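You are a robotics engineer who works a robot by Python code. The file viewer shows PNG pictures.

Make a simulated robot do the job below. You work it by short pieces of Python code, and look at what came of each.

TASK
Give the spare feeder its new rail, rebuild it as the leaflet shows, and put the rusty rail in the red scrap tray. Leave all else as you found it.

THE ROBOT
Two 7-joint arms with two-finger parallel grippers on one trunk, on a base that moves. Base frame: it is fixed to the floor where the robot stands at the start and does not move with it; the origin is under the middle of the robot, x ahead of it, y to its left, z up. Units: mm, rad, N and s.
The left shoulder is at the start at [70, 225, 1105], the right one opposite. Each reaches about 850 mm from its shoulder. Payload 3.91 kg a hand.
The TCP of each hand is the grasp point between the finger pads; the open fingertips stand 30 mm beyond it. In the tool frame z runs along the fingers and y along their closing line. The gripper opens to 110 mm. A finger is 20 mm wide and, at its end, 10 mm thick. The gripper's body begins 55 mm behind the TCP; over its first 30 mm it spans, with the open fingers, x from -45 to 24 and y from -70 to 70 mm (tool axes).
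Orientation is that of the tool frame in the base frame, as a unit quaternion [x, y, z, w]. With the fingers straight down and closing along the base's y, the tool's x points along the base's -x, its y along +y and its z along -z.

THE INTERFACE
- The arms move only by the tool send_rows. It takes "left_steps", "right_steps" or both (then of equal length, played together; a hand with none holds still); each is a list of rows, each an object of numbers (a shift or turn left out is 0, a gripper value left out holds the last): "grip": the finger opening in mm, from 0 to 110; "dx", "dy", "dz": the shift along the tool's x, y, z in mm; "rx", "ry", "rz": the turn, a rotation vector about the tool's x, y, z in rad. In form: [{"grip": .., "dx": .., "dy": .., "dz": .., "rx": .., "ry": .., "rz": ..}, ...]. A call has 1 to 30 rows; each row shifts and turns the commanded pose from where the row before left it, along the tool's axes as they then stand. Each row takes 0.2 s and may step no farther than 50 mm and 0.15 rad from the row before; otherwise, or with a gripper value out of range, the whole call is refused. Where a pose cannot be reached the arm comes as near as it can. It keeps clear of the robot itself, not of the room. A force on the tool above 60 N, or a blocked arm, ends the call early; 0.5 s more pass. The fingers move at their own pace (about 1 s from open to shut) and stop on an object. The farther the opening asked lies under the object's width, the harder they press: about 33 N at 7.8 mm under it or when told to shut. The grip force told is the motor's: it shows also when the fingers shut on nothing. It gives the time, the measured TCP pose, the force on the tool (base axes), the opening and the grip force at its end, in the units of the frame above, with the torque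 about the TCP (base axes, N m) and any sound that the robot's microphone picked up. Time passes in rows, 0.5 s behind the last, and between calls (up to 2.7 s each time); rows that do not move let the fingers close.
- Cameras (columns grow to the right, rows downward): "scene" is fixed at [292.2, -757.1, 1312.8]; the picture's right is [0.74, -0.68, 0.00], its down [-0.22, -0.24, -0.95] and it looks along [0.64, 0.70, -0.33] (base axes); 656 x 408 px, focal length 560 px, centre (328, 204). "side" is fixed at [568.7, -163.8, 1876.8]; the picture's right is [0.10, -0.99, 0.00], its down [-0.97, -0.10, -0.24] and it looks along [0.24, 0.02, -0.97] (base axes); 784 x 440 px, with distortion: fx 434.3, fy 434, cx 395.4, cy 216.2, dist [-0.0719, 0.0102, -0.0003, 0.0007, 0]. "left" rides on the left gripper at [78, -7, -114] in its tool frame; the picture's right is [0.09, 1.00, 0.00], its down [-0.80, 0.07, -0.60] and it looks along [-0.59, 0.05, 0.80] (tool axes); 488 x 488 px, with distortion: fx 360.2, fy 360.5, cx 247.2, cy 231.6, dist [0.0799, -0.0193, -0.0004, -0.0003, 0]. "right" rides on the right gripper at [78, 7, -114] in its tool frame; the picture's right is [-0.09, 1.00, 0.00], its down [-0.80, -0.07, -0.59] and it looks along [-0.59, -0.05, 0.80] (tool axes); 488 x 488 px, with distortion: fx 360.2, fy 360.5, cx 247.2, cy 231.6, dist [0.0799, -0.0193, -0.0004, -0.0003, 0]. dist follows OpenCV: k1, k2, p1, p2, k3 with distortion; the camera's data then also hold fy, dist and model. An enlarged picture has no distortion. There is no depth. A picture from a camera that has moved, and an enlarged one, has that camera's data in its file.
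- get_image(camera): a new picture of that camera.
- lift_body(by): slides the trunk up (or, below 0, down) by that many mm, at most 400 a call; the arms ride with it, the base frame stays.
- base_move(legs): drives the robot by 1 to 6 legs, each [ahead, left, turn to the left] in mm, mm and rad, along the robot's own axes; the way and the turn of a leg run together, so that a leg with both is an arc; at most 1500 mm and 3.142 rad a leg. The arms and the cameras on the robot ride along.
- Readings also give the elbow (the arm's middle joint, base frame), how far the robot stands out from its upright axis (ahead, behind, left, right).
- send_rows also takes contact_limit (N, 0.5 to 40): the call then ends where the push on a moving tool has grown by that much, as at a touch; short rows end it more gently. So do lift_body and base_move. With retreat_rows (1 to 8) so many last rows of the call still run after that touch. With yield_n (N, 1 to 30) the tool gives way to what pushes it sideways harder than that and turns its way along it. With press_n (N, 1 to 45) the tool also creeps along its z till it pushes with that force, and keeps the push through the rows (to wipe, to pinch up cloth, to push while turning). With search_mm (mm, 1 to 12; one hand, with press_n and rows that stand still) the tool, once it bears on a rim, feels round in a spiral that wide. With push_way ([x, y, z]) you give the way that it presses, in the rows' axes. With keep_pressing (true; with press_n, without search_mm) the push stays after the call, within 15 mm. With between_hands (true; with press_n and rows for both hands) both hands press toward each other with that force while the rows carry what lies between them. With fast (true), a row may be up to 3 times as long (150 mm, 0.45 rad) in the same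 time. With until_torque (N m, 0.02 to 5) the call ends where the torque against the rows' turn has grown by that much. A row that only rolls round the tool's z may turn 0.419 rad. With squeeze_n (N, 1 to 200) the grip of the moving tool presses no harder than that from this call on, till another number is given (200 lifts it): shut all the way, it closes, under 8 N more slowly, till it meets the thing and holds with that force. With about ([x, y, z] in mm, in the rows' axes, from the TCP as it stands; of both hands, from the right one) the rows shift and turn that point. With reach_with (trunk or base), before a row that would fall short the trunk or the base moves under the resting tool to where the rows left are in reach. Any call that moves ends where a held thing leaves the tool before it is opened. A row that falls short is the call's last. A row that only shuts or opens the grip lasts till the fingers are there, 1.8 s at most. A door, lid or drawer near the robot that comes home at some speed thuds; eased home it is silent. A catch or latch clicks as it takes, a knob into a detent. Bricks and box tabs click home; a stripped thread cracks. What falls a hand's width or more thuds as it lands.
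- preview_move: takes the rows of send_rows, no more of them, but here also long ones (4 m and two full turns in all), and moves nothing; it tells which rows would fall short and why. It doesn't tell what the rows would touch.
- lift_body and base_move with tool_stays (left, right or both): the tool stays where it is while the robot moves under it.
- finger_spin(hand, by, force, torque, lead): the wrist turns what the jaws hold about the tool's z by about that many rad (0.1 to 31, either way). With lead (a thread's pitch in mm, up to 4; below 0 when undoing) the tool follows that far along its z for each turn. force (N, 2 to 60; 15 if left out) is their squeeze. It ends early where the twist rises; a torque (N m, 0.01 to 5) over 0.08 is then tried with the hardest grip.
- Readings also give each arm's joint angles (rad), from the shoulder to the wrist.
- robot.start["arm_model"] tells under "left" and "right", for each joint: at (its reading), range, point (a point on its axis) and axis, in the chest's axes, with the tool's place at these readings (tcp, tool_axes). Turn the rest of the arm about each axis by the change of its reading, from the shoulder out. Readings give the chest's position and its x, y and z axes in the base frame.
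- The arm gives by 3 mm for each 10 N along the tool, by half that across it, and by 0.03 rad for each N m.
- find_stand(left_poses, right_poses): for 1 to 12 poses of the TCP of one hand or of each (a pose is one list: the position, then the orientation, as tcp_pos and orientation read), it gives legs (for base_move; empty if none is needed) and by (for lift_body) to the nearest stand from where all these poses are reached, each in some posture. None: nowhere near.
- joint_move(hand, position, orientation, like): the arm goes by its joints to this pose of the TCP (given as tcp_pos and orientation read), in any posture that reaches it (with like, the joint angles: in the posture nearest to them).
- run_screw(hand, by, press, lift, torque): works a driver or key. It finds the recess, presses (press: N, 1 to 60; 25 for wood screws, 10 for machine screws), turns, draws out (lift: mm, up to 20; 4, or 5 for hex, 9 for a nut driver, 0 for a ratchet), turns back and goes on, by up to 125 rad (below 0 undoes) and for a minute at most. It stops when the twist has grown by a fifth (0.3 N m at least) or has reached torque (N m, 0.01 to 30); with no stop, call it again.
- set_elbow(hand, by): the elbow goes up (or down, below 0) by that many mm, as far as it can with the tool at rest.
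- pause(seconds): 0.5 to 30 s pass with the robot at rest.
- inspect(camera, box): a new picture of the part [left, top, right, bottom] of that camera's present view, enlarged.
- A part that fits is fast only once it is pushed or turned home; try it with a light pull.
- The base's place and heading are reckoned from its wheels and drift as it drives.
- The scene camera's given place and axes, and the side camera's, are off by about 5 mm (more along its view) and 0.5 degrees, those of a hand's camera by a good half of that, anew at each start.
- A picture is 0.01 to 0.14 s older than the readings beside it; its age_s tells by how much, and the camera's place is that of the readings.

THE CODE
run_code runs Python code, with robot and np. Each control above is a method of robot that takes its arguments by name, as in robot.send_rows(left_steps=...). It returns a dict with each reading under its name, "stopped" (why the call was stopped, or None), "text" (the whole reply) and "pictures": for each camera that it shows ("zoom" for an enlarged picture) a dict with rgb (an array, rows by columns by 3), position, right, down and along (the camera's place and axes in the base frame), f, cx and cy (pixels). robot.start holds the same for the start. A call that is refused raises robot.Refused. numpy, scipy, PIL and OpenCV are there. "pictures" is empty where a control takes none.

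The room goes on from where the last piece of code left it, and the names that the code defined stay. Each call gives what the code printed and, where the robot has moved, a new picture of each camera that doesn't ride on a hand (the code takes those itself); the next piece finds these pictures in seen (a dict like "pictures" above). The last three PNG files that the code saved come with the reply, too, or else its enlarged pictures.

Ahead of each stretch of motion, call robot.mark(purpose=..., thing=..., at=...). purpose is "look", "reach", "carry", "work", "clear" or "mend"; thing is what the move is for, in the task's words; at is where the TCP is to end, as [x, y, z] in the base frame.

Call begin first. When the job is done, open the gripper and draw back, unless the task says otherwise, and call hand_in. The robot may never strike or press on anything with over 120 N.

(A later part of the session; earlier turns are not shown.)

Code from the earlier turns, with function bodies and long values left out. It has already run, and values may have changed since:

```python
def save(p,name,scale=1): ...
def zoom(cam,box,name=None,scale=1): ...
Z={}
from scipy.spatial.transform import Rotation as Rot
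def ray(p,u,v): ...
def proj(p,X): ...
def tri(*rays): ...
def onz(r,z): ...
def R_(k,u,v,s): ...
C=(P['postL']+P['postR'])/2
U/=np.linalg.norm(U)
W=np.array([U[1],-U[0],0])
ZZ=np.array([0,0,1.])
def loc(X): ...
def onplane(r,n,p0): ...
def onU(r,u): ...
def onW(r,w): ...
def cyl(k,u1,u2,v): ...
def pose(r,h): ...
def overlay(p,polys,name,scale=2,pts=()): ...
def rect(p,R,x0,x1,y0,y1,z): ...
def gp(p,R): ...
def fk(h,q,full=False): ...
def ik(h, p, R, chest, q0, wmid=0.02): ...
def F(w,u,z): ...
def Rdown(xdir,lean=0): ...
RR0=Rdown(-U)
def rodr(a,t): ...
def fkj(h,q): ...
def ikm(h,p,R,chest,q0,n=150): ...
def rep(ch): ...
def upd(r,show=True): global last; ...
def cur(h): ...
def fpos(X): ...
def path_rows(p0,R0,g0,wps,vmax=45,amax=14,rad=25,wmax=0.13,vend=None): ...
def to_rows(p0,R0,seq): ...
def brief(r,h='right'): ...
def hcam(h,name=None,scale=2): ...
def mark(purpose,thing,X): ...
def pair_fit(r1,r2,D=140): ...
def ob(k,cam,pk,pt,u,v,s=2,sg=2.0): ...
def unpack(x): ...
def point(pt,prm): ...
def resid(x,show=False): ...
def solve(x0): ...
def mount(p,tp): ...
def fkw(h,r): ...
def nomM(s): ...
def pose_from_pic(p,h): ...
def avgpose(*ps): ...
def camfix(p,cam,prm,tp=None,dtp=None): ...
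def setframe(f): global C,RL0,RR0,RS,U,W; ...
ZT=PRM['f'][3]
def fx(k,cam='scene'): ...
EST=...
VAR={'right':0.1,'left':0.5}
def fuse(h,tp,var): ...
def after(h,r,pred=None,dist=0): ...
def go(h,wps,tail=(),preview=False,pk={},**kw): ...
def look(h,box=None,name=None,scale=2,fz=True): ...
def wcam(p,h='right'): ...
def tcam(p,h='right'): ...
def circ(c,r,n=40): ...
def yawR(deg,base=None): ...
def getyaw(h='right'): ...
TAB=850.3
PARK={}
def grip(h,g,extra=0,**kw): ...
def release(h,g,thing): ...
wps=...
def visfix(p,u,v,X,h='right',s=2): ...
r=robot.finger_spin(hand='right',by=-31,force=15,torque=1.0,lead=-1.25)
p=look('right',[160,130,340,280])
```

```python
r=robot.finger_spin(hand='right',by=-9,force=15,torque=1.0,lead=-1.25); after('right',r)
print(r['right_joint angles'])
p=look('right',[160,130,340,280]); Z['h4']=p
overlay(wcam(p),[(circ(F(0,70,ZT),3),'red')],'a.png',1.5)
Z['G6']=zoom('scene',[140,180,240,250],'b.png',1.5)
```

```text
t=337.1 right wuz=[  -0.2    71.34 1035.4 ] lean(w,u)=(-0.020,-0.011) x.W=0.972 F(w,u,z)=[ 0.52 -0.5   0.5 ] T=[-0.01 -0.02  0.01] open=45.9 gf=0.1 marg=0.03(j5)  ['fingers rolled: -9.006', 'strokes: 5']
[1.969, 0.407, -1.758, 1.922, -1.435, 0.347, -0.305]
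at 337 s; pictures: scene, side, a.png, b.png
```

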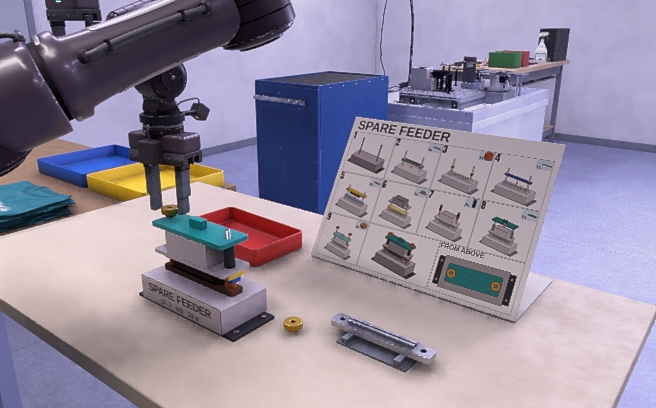

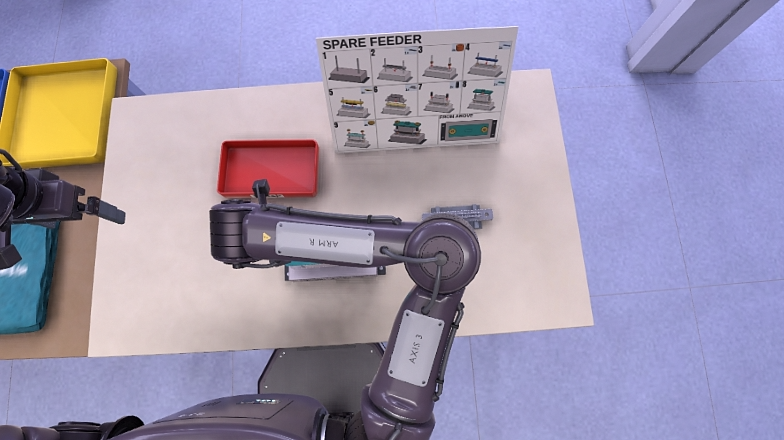

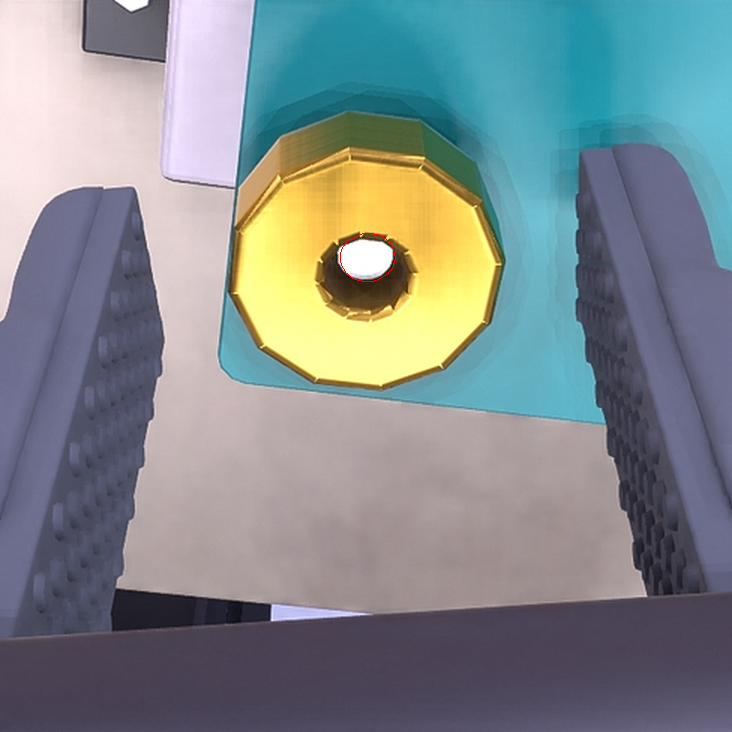

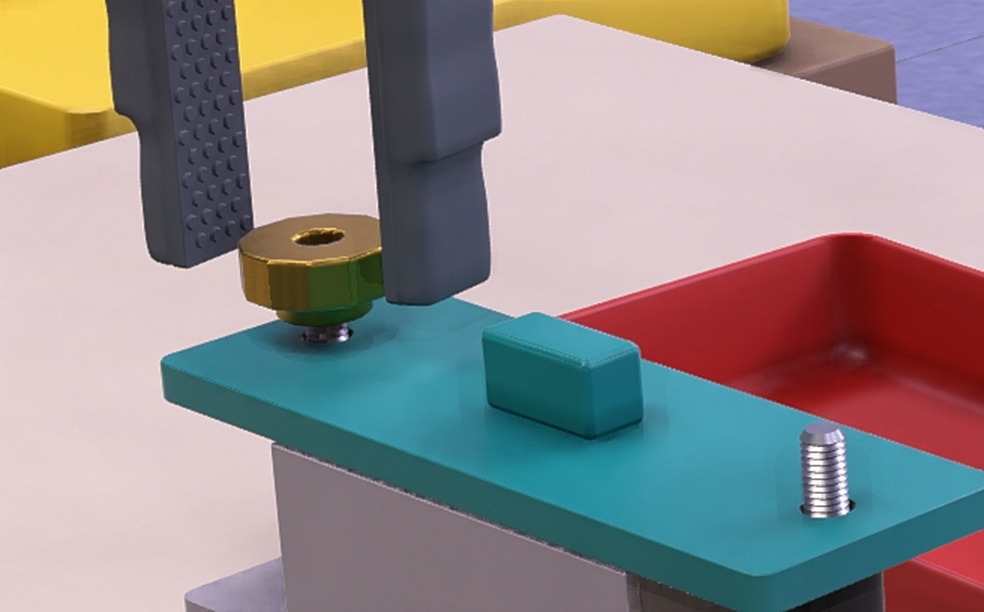

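```python
visfix(Z['h4'],367,259,F(0,70,ZT),s=1.5)
y0=getyaw(); print(y0)
mark('work',"spare feeder's left nut",F(0,70,1046))
r=go('right',[dict(p=F(0,70,1030.6),R=yawR(y0-15),g=38,v=10)],tail=[{'grip':0}],squeeze_n=20)
p=look('right',[160,130,340,280],'c.png',1.5); Z['nutLgrip']=p
r=go('right',[dict(p=F(0,70,1046),v=5)],contact_limit=8)
p=look('right',[160,130,340,280],'a.png',1.5); Z['h4']=p
Z['G6']=zoom('scene',[140,170,240,240],'b.png',1.5)
```

```text
vis corr [ 0.17 -0.06] est [   0.82   70.84 1034.51]
103.49210562470272
t=340.5 right wuz=[   0.04   69.78 1030.3 ] lean(w,u)=(0.002,0.004) x.W=1.000 F(w,u,z)=[0.96 1.46 1.9 ] T=[ 0.03 -0.04 -0.02] open=29.4 gf=19.3 marg=0.25(j5)  ["right joints allow a turn about the tool's z of: [2.967, -3.316]"]
   pred [  -0.    70.  1030.6] est [   0.01   69.96 1030.55]
t=341.5 right wuz=[  -0.13   69.4  1030.7 ] lean(w,u)=(0.000,0.004) x.W=1.000 F(w,u,z)=[0.17 0.99 0.1 ] T=[ 0.07 -0.06  0.01] open=29.0 gf=19.4 marg=0.25(j5) stopped in row 3 (right hand): the force on the tool changed by as much as was asked; the commanded pose now lies on the row's line, as far along as the tool got ["right joints allow a turn about the tool's z of: [2.967, -3.316]", "stopped in row 3 (right hand): the force on the tool changed by as much as was asked; the commanded pose now lies on the row's line, as far along as the tool got"]
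   pred [  -0.   70. 1046.] est [  -0.13   69.4  1030.7 ]
at 342 s; pictures: scene, side, c.png, a.png, b.png
```

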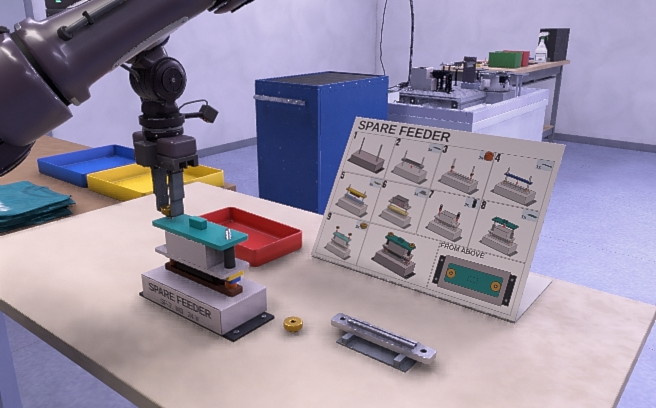

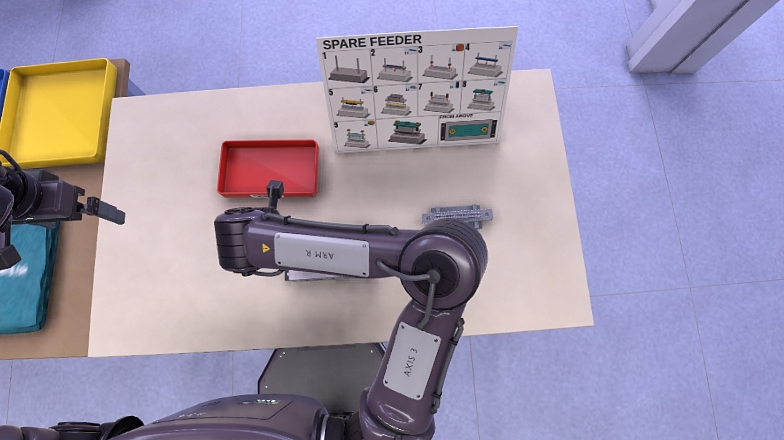

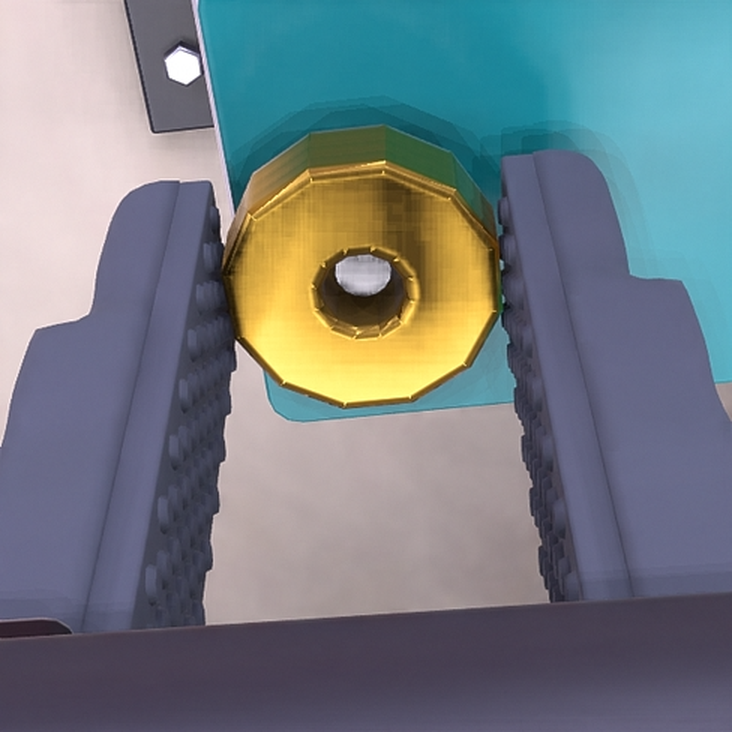

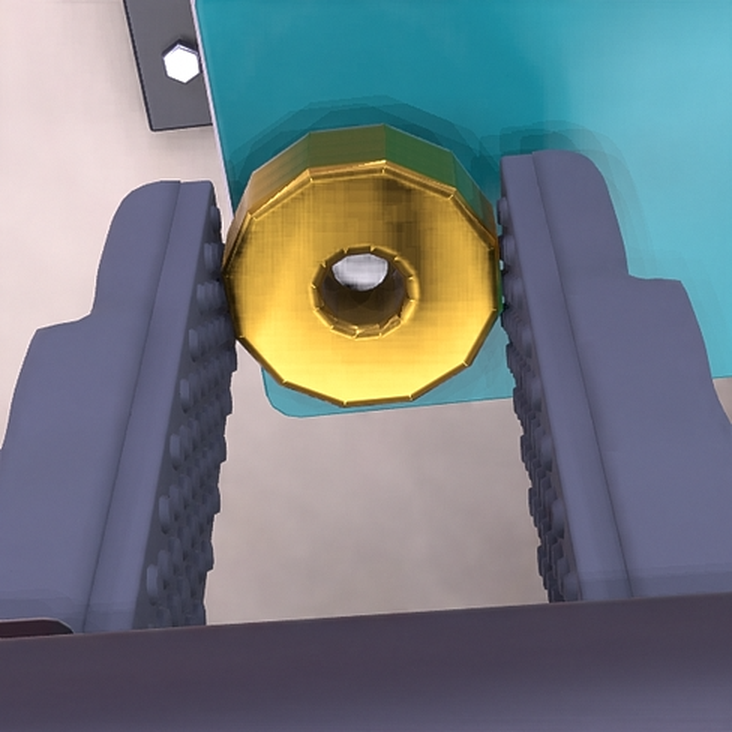

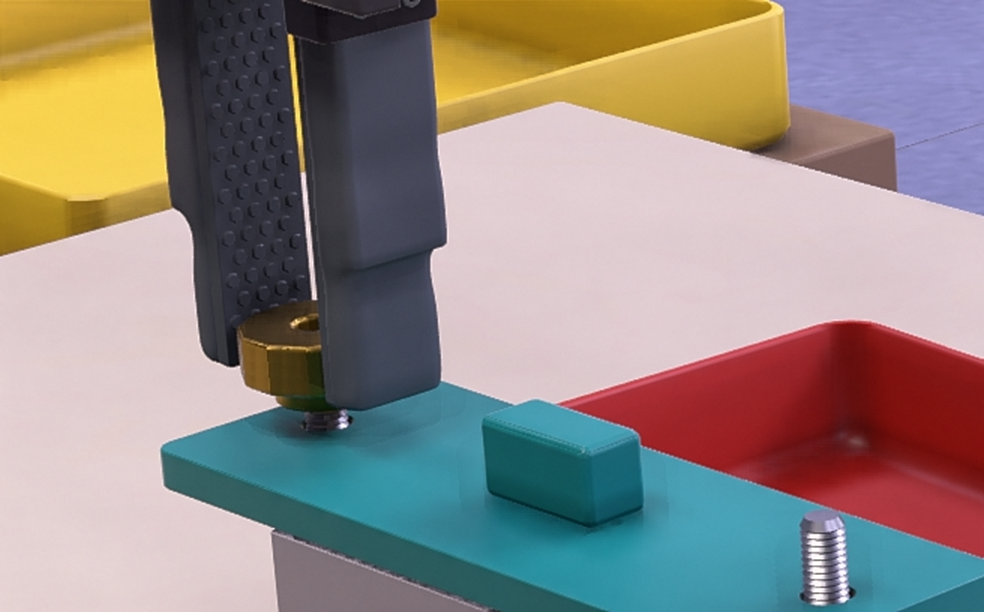

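```python
y0=getyaw(); l=loc(EST['right'][0])
r=go('right',[dict(p=F(l[0],l[1]+0.3,1046),R=yawR(y0+25),v=5)],contact_limit=10)
p=look('right',[160,130,340,280],'a.png',1.5); Z['h4']=p
Z['G6']=zoom('scene',[140,170,240,240],'b.png',1.5)
```

```text
Traceback (most recent call last):
  File "code32", line 3, in <module>
    r=go('right',[dict(p=F(l[0],l[1]+0.3,1046),R=yawR(y0+25),v=5)],contact_limit=10)
  File "code22", line 25, in go
    assert len(rows)<=30,len(rows)
           ^^^^^^^^^^^^^
AssertionError: 31
at 342 s; pictures: none, as the robot has not moved
```

```python
r=go('right',[dict(p=F(l[0],l[1]+0.3,1046),R=yawR(y0+25),v=20)],contact_limit=10)
p=look('right',[160,130,340,280],'a.png',1.5); Z['h4']=p
Z['G6']=zoom('scene',[140,170,240,240],'b.png',1.5)
```

```text
t=343.8 right wuz=[   1.04   69.7  1047.8 ] lean(w,u)=(0.006,-0.001) x.W=0.916 F(w,u,z)=[-0.43  0.48  0.1 ] T=[ 0.02 -0.02  0.02] open=29.0 gf=18.7 marg=0.26(j5)  ["right joints allow a turn about the tool's z of: [3.491, -2.793]"]
   pred [   0.14   69.5  1046.  ] est [   0.46   69.57 1046.64]
at 344 s; pictures: scene, side, a.png, b.png
```

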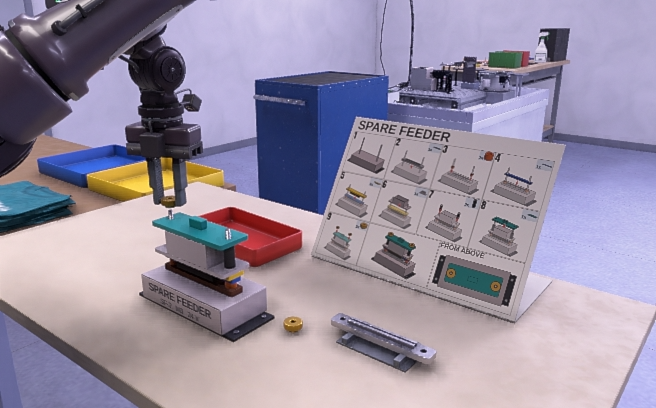

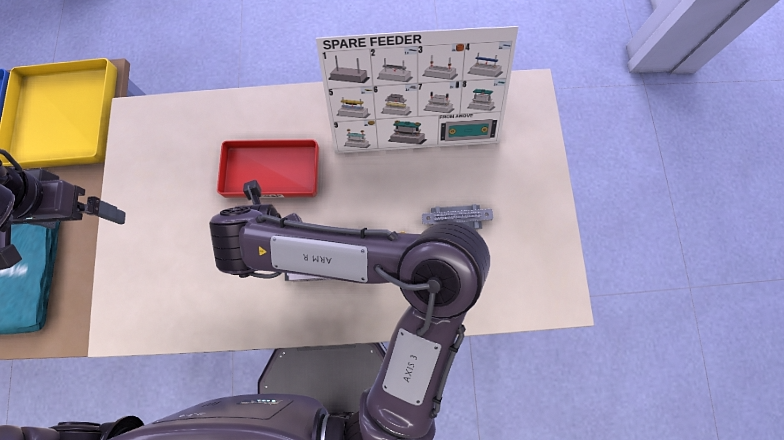

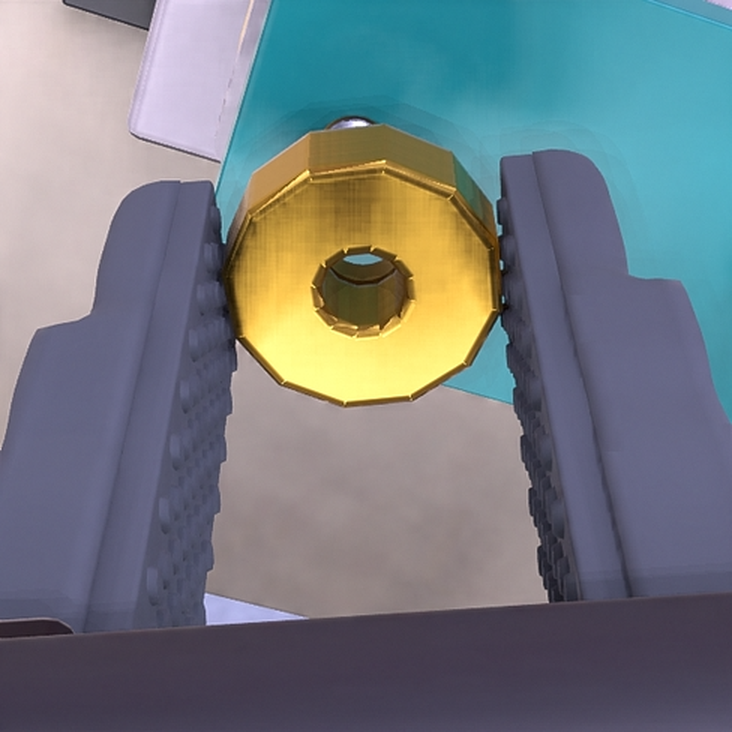

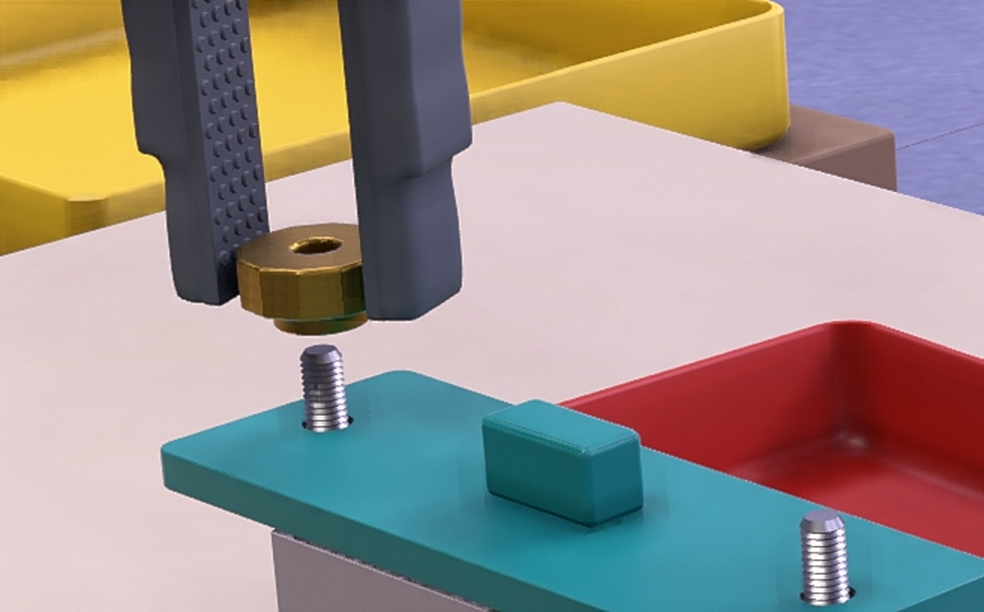

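```python
y0=getyaw()
wps=[dict(p=F(8,90,1056),R=yawR(y0-5),r=12),dict(p=F(36,162,1045),R=yawR(90),r=45),dict(p=F(40,165,905),R=yawR(60),r=10),dict(p=F(40,165,TAB+34.0),R=yawR(60),v=8)]
go('right',wps,preview=True)
mark('carry','left nut',wps[-1]['p'])
r=go('right',wps,tail=[{},{}])
p=look('right',[160,130,340,280],'a.png',1.5); Z['nutLpark']=p
```

```text
13 rows: every row is in reach
t=346.9 right wuz=[ 38.77 164.79 884.1 ] lean(w,u)=(-0.001,-0.002) x.W=0.865 F(w,u,z)=[-0.64  0.41 -0.4 ] T=[0.   0.   0.02] open=29.0 gf=18.9 marg=0.35(j5)  ["right joints allow a turn about the tool's z of: [2.618, -3.84]"]
   pred [ 40.  165.  884.3] est [ 39.24 164.87 884.18]
at 347 s; pictures: scene, side, a.png
```

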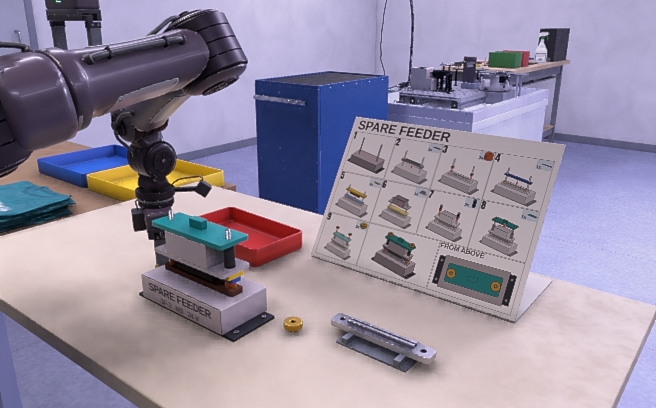

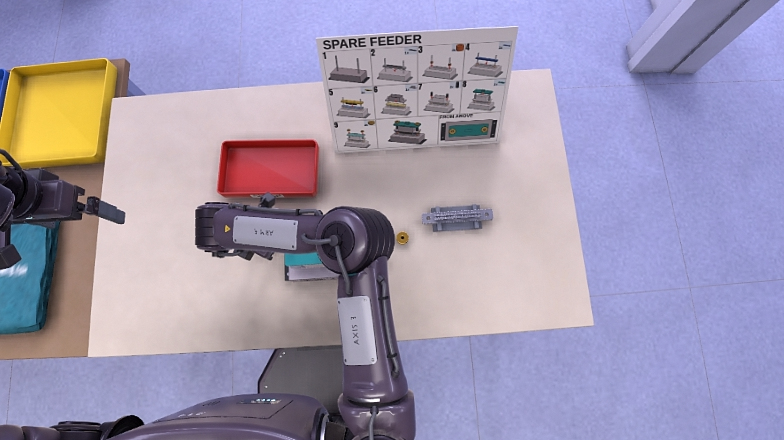

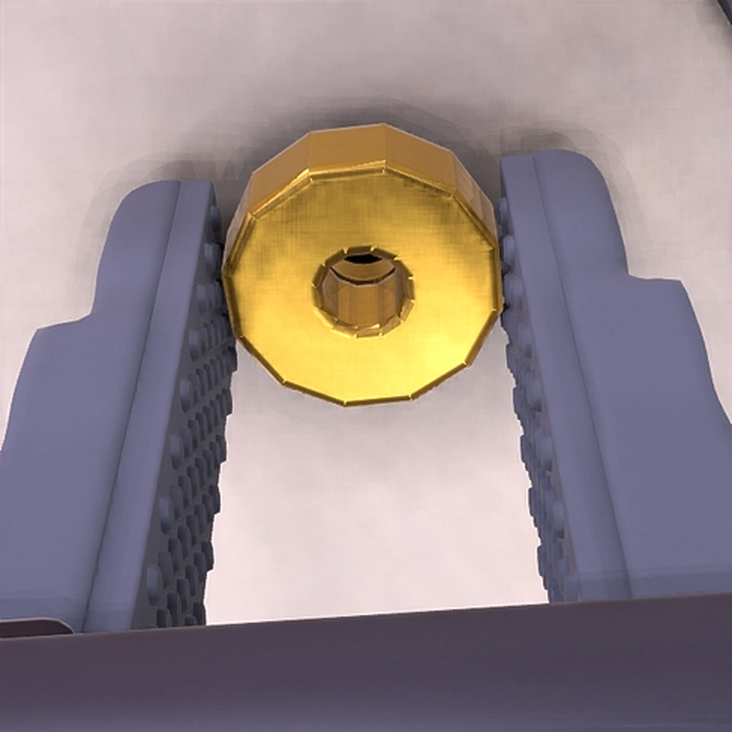

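```python
l=loc(EST['right'][0])
r=go('right',[dict(p=F(l[0],l[1],l[2]-3),v=1.0)],contact_limit=2,pk=dict(vend=1))
def boxpts(x0,x1,y0,y1,z0,z1,st=5):
    g=np.stack(np.meshgrid(*[np.linspace(a,b,max(2,int(abs(b-a)/st)+1)) for a,b in((x0,x1),(y0,y1),(z0,z1))],indexing='ij'),-1)
    m=np.zeros(g.shape[:3],bool); m[[0,-1]]=1;m[:,[0,-1]]=1;m[:,:,[0,-1]]=1; return g[m]
def handpts(g,h='right'):
    s=1 if h=='right' else -1
    d={'fin':np.vstack([boxpts(-10,10,k*g/2,k*(g/2+10),5,30,4) for k in(1,-1)]+[boxpts(-10,10,k*g/2,k*(g/2+15),-55,5) for k in(1,-1)]),
       'body':np.vstack([boxpts(-24,24,-56,56,-100,-55),boxpts(-45,-20,-18,18,-105,-62),boxpts(-38,38,-38,38,-150,-100),boxpts(-50,50,-55,55,-240,-150,10)]),
       'cam':np.vstack([boxpts(64,104,s*7-18,s*7+18,-140,-100),boxpts(30,80,s*7-8,s*7+8,-150,-118)])}
    return d
OB={'base':(-50,50,-100,100,850,900),'plate':(-45,45,-120,120,850,858),'postR':(-4,4,-74,-66,900,1006.5),'postL':(-4,4,66,74,900,1006.5),
'rail':(-13,13,-85,85,900,909.5),'ridge':(-6,6,-57,57,909,916),'spR':(-9,9,-79,-61,909,922),'spL':(-9,9,61,79,909,922),'blue':(-11,11,-85,85,921.5,929.5),'yellow':(-18,18,-85,85,929.5,937),'hopf':(-29,29,-85,85,937,943),'hop':(-29,29,-50,50,943,983.5),
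'slR':(-9,9,-79,-61,943,983.5),'slL':(-9,9,61,79,943,983.5),'lid':(-29,29,-85,85,983.5,991.3),'knob':(-7,7,-15,15,991,1007),
'new':(67,93,-385,-215,863,879.5),'stand':(53,107,-360,-240,850,863),'trayN':(152,157,30,282,850,887),'trayR':(152,300,30,35,850,887),'trayF':(295,300,30,282,850,887),'trayL':(152,300,277,282,850,887),
'leaf':(266,290,-430,0,850,900),'leaf2':(285,330,-430,0,900,980),'leaf3':(315,400,-430,0,980,1120),'nutRp':(25,55,-180,-150,850,865),'nutLp':(25,55,150,180,850,865),'table':(-198,480,-620,600,800,850.3)}
def clear_(seq,g,h='right',held=None,skip=(),thr=12):
    best={}
    for p,R,gg in seq:
        if gg is not None and gg>0: g=gg
        d=handpts(g,h)
        if held is not None: d['held']=held
        for k,X in d.items():
            Y=R.apply(X)+p-C; L=np.c_[Y@W,Y@U,Y[:,2]]
            for n,b in OB.items():
                if n in skip: continue
                lo=np.array(b[0::2]);hi=np.array(b[1::2]); dist=np.linalg.norm(np.maximum(0,np.maximum(lo-L,L-hi)),axis=1).min()
                if dist<best.get((k,n),(thr,))[0]: best[(k,n)]=(dist,loc(p))
    print('close:',{f'{k}-{n}':(round(v[0],1),[int(x) for x in v[1]]) for (k,n),v in best.items()})
def check(h,wps,g,start=None,pk={},**kw):
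    p0,R0=start or EST[h]; seq=path_rows(p0,R0,None,wps,**pk); print(len(seq),'rows'); 
    sq=[]; a=(p0,R0)
    for p,R,gg in seq: sq+= [((a[0]+p)/2,a[1]*Rot.from_rotvec((a[1].inv()*R).as_rotvec()/2),gg),(p,R,gg)]; a=(p,R)
    clear_(sq,g,h,**kw)
wps=[dict(p=F(40,165,935),R=yawR(60),r=15),dict(p=F(36,160,1066),R=yawR(35),r=45,g=30),dict(p=F(0,0,1070),R=yawR(0),r=28),dict(p=F(0,0,1042),R=yawR(0),r=3,v=20),dict(p=F(0,0,1024.5),v=10)]
check('right',wps,42,skip=('nutLp',))
```

```text
t=348.0 right wuz=[ 39.51 164.97 884.1 ] lean(w,u)=(-0.001,-0.002) x.W=0.866 F(w,u,z)=[-0.8   0.64 -0.1 ] T=[ 0.03 -0.01 -0.01] open=29.0 gf=19.4 marg=0.35(j5) stopped in row 3 (right hand): the force on the tool changed by as much as was asked; the commanded pose now lies on the row's line, as far along as the tool got ["right joints allow a turn about the tool's z of: [2.618, -3.84]", "stopped in row 3 (right hand): the force on the tool changed by as much as was asked; the commanded pose now lies on the row's line, as far along as the tool got"]
   pred [ 39.19 164.3  881.07] est [ 39.51 164.97 884.1 ]
15 rows
close: {'fin-table': (np.float64(9.2), [39, 164, 889]), 'fin-knob': (np.float64(8.0), [0, 0, 1032]), 'fin-lid': (np.float64(3.2), [0, 0, 1024]), 'fin-hop': (np.float64(11.0), [0, 0, 1024])}
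at 348 s; pictures: scene, side
```

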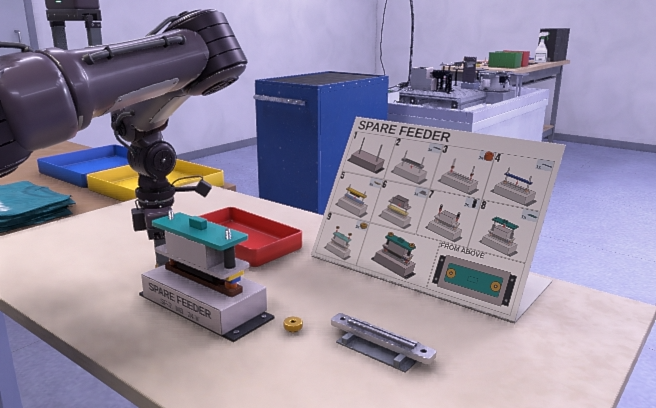

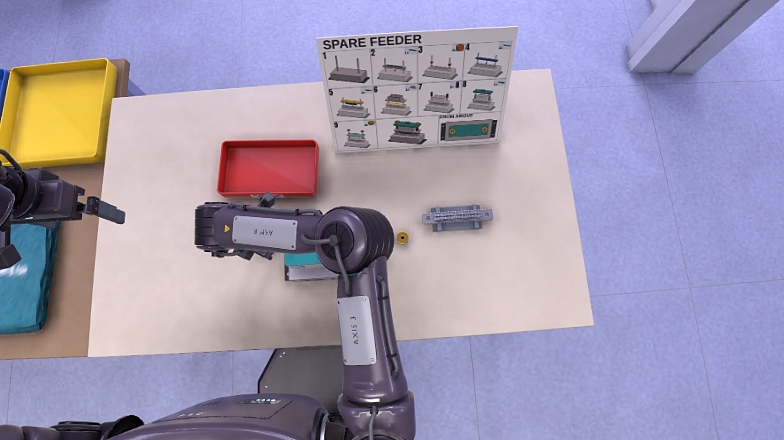

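```python
PARK['nutL']=EST['right']
release('right',42,'left nut')
p=look('right',[160,130,340,280]); Z['nutLpark2']=p
mark('reach','lid',wps[-1]['p'])
r=go('right',wps)
p=look('right',None); Z['lid0']=p
def plate(z,hw,hl=85,w0=0,u0=0): return [F(w0+a,u0+b,z) for a,b in [(-hw,-hl),(hw,-hl),(hw,hl),(-hw,hl),(-hw,-hl)]]
def dense(poly,n=12): return [a+(b-a)*t for a,b in zip(poly[:-1],poly[1:]) for t in np.linspace(0,1,n)]
overlay(wcam(p),[(circ(F(0,-70,ZT),3),'red'),(dense(plate(1007,7,15)),'red'),(dense(plate(991.3,29)),'red')],'a.png',2)
Z['G7']=zoom('scene',[148,190,256,258],'b.png',1.5)
```

```text
t=348.8 right wuz=[ 39.38 164.79 885.4 ] lean(w,u)=(-0.001,-0.002) x.W=0.866 F(w,u,z)=[-0.03  0.41  0.  ] T=[-0.02  0.01 -0.03] open=42.1 gf=0.0 marg=0.35(j5)  ["right joints allow a turn about the tool's z of: [2.618, -3.84]"]
   pred [ 39.51 164.97 884.1 ] est [ 39.44 164.88 884.76]
t=352.2 right wuz=[  -0.46   -0.55 1025.5 ] lean(w,u)=(-0.001,0.002) x.W=-0.001 F(w,u,z)=[-0.26 -0.36 -0.4 ] T=[-0.02 -0.02 -0.01] open=30.4 gf=0.0 marg=0.27(j5)  ["right joints allow a turn about the tool's z of: [1.571, -4.538]"]
   pred [   0.     0.  1024.5] est [  -0.31   -0.37 1025.18]
at 352 s; pictures: scene, side, a.png, b.png
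```

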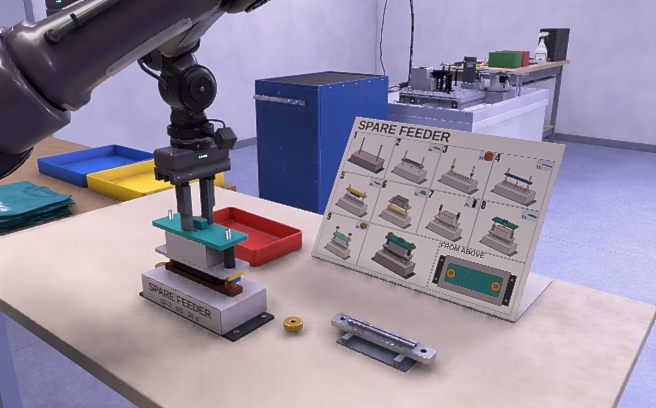

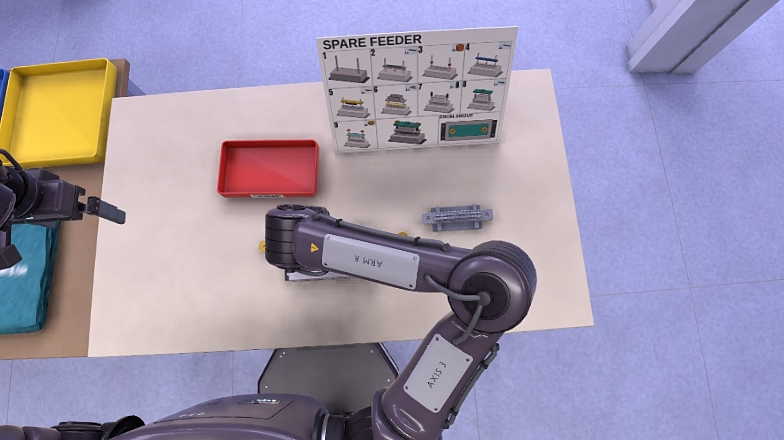

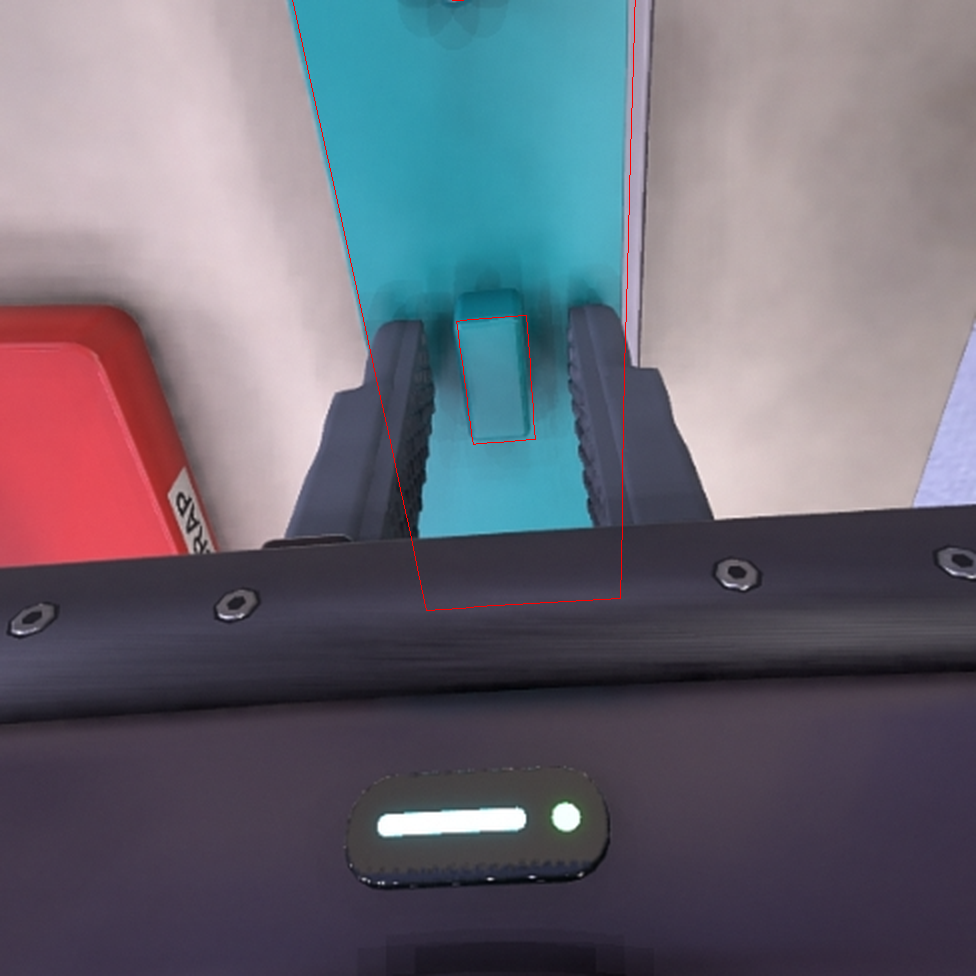

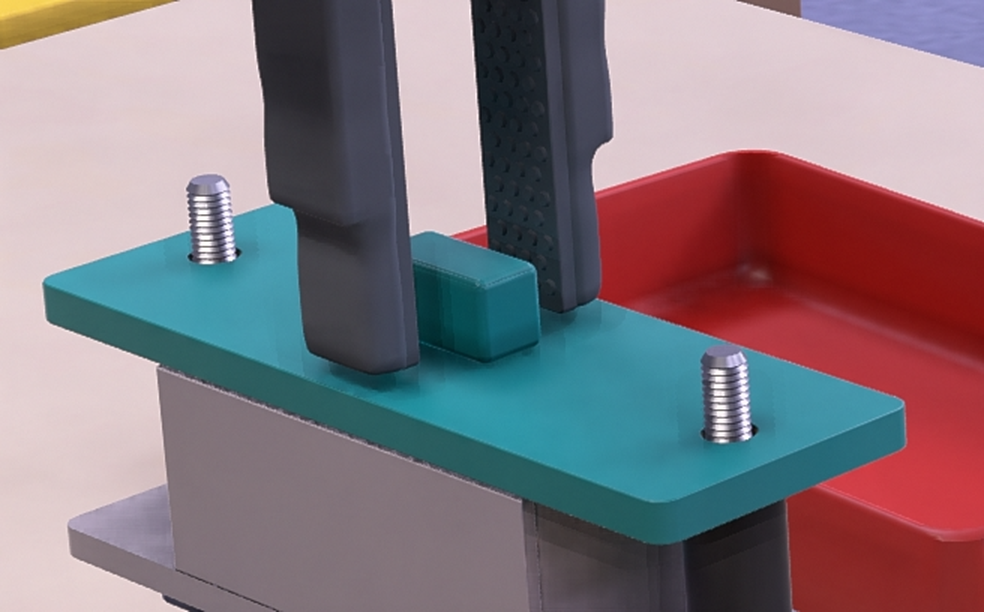

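```python
def shift_est(dw,du,dz=0,h='right',var=0.1):
    EST[h]=(EST[h][0]+W*dw+U*du+ZZ*dz,EST[h][1]); VAR[h]=var
shift_est(-0.6,0)
r=go('right',[dict(p=F(0,0,1024.2),R=RR0,g=22,v=5)],tail=[{'grip':0}],squeeze_n=25)
GRIP={'lid':EST['right']}
p=look('right',None); Z['lid1']=p
overlay(wcam(p),[(circ(F(0,-70,ZT),3),'red'),(dense(plate(1007,7,15)),'red'),(dense(plate(991.3,28)),'red')],'a.png',2)
Z['G7']=zoom('scene',[148,190,256,258],'b.png',1.5)
wps=[dict(p=F(0,0,1075),R=RR0,v=14,r=16),dict(p=F(200,-75,1066),r=70),dict(p=F(200,-75,910),r=5),dict(p=F(200,-75,TAB+40.2),v=8)]
heldlid=boxpts(-85,85,-28,28,33,40.6)
check('right',wps,14,held=heldlid,skip=('lid','knob','slR','slL','hop'))
go('right',wps,preview=True)
```

```text
t=353.5 right wuz=[   0.81    0.95 1024.  ] lean(w,u)=(0.001,-0.002) x.W=-0.001 F(w,u,z)=[-0.71 -0.59  0.2 ] T=[0.14 0.02 0.04] open=13.3 gf=21.1 marg=0.27(j5)  ["right joints allow a turn about the tool's z of: [1.571, -4.538]"]
   pred [  -0.    -0.  1024.2] est [   0.13    0.15 1024.17]
16 rows
close: {'held-postR': (np.float64(0.0), [0, 0, 1029]), 'held-postL': (np.float64(0.0), [0, 0, 1029]), 'held-table': (np.float64(0.0), [200, -75, 890]), 'fin-table': (np.float64(10.2), [200, -75, 890])}
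16 rows: every row is in reach
at 353 s; pictures: scene, side, a.png, b.png
```

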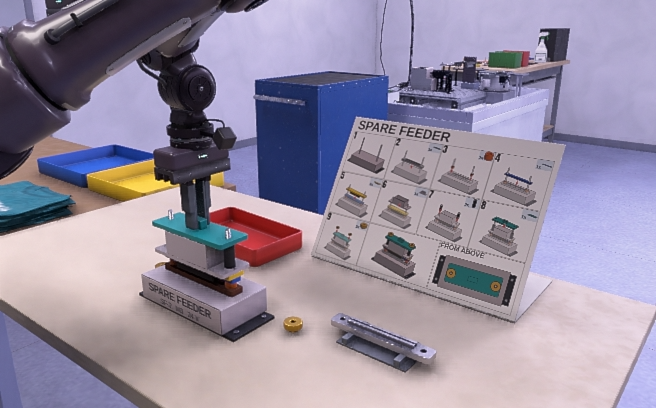

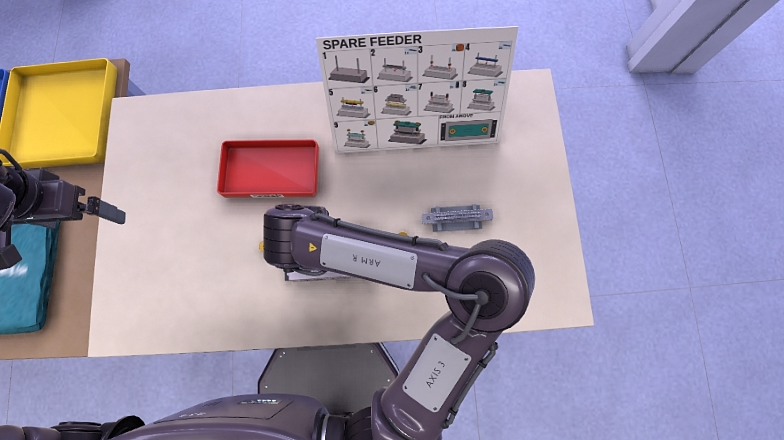

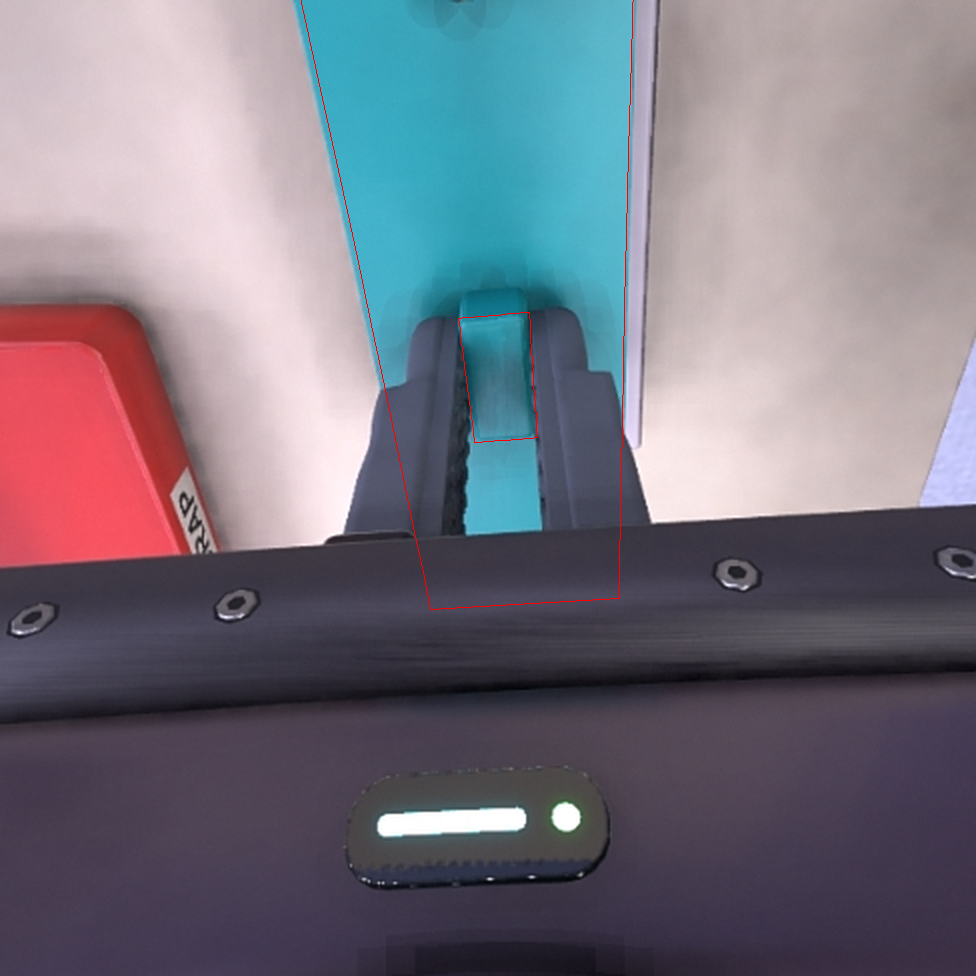

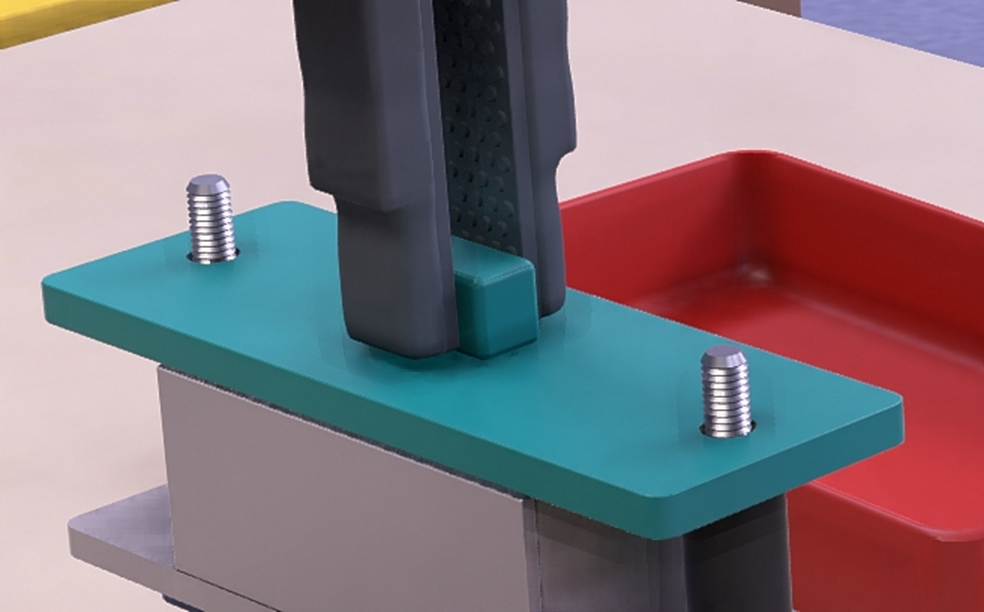

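```python
mark('carry','lid',wps[-1]['p'])
r=go('right',wps,tail=[{},{}])
p=look('right',None,'a.png',1.5); Z['lidpark']=p
Z['G8']=zoom('scene',[148,190,256,258],'b.png',1.5)
```

```text
t=357.4 right wuz=[201.15 -74.41 890.5 ] lean(w,u)=(0.003,-0.003) x.W=-0.000 F(w,u,z)=[ 0.05 -0.31 -0.6 ] T=[ 0.01 -0.    0.  ] open=13.3 gf=21.4 marg=0.35(j5)  ["right joints allow a turn about the tool's z of: [2.443, -4.014]"]
   pred [200.  -75.  890.5] est [200.82 -74.58 890.5 ]
at 357 s; pictures: scene, side, a.png, b.png
```

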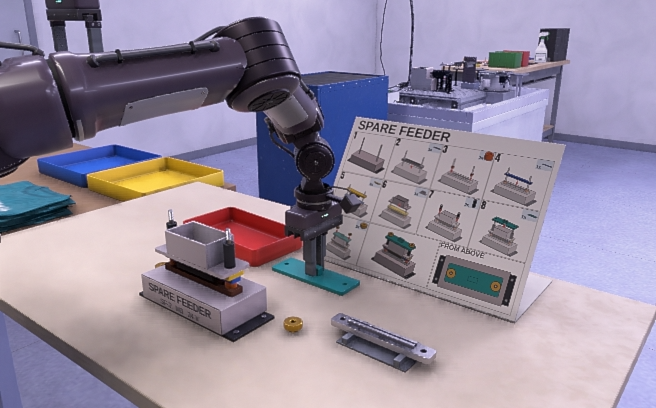

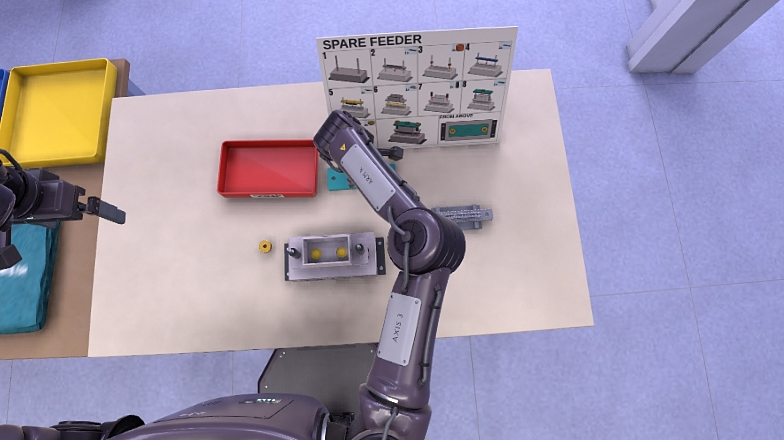

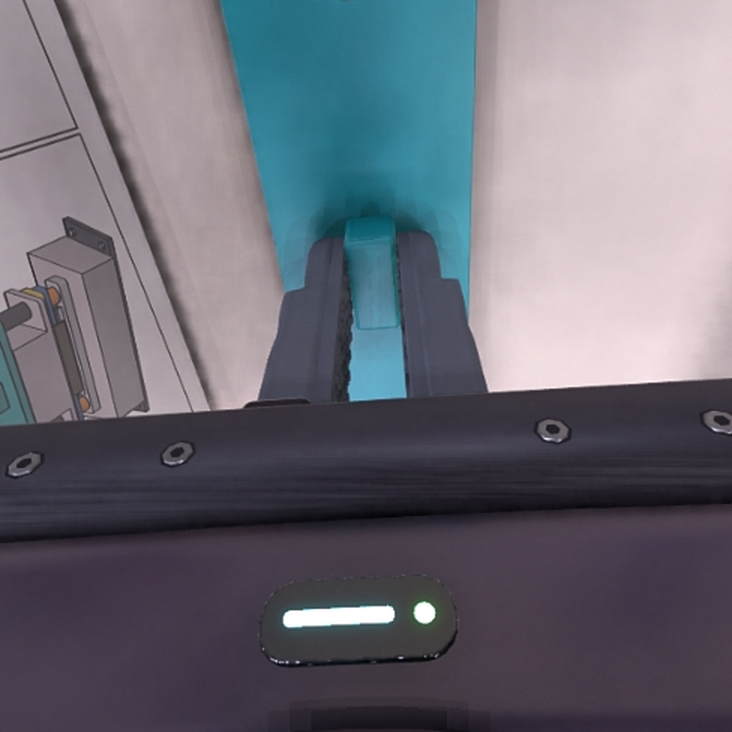

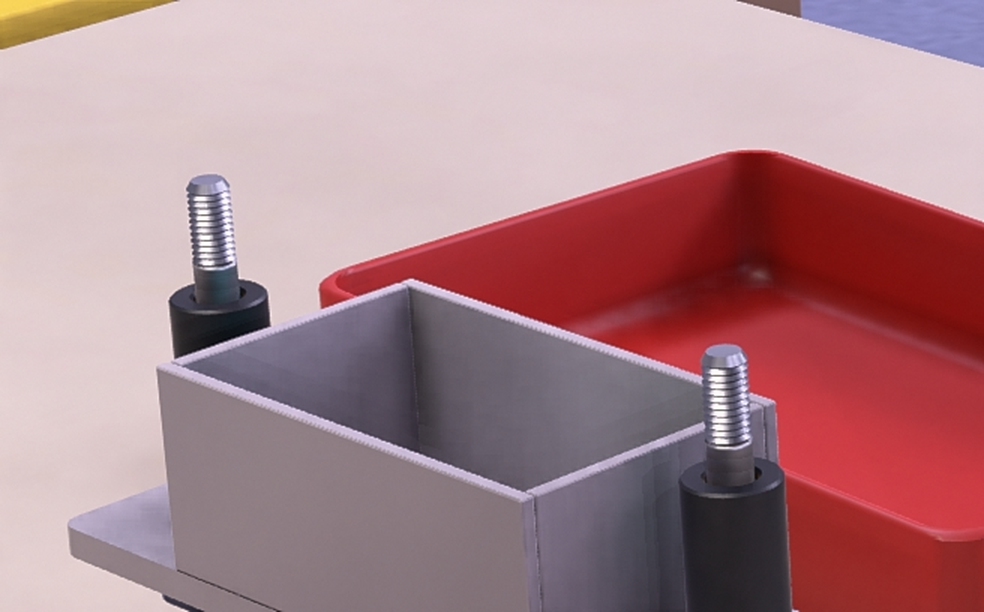

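```python
Z['t5']=zoom('side',[275,222,395,290],'c.png',1.5)
l=loc(EST['right'][0])
r=go('right',[dict(p=F(l[0],l[1],l[2]-1.3),v=2)],tail=[{},{}])
if r['right_wrist_force'][2]>0.3:
    PARK['lid']=EST['right']
    release('right',28,'lid')
    Z['lidpark2']=look('right',None)
    for k in('lid','knob'): OB.pop(k)
    OB['lidp']=(172,229,-160,11,850,858.5); OB['knobp']=(193,208,-90,-60,858,875)
    wps=[dict(p=F(l[0],l[1],935),r=15),dict(p=F(150,-73,1062),r=50,g=32),dict(p=F(0,-70,1062),R=RR0,r=25),dict(p=F(0,-70,1030),r=3,v=30),dict(p=F(0,-70,990),v=20)]
    check('right',wps,28,skip=('knobp',))
    mark('reach','right black sleeve',wps[-1]['p'])
    r=go('right',wps)
    p=look('right',[160,130,340,290]); Z['slR0']=p
    overlay(wcam(p),[(circ(F(0,-70,ZT),3),'red'),(circ(F(0,-70,983.3),9),'red')],'a.png',2)
    Z['G7']=zoom('scene',[148,200,256,268],'b.png',1.5)
```

```text
t=358.2 right wuz=[201.1  -74.71 890.1 ] lean(w,u)=(0.003,-0.000) x.W=-0.000 F(w,u,z)=[-0.35 -0.24  1.5 ] T=[ 0.15 -0.03  0.07] open=13.3 gf=21.1 marg=0.35(j5)  ["right joints allow a turn about the tool's z of: [2.443, -4.014]"]
   pred [200.43 -74.91 888.81] est [200.64 -74.85 889.22]
t=359.1 right wuz=[201.04 -73.89 888.4 ] lean(w,u)=(0.001,-0.002) x.W=-0.000 F(w,u,z)=[-0.4  -0.54 -0.5 ] T=[-0.03  0.01  0.  ] open=28.7 gf=0.2 marg=0.35(j5)  ["right joints allow a turn about the tool's z of: [2.443, -4.014]"]
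   pred [200.64 -74.85 889.22] est [200.74 -74.59 889.  ]
13 rows
close: {'fin-lidp': (np.float64(5.5), [200, -74, 894]), 'fin-postR': (np.float64(12.0), [0, -70, 1008]), 'fin-hop': (np.float64(10.0), [0, -70, 1008]), 'fin-slR': (np.float64(7.0), [0, -70, 1008])}
t=362.7 right wuz=[  0.06 -69.64 990.2 ] lean(w,u)=(0.001,-0.002) x.W=-0.000 F(w,u,z)=[-0.24  0.35  0.  ] T=[0.   0.02 0.01] open=32.5 gf=0.0 marg=0.28(j5)  ["right joints allow a turn about the tool's z of: [1.745, -4.363]"]
   pred [  0. -70. 990.] est [  0.04 -69.76 990.13]
at 363 s; pictures: scene, side, c.png, a.png, b.png
```

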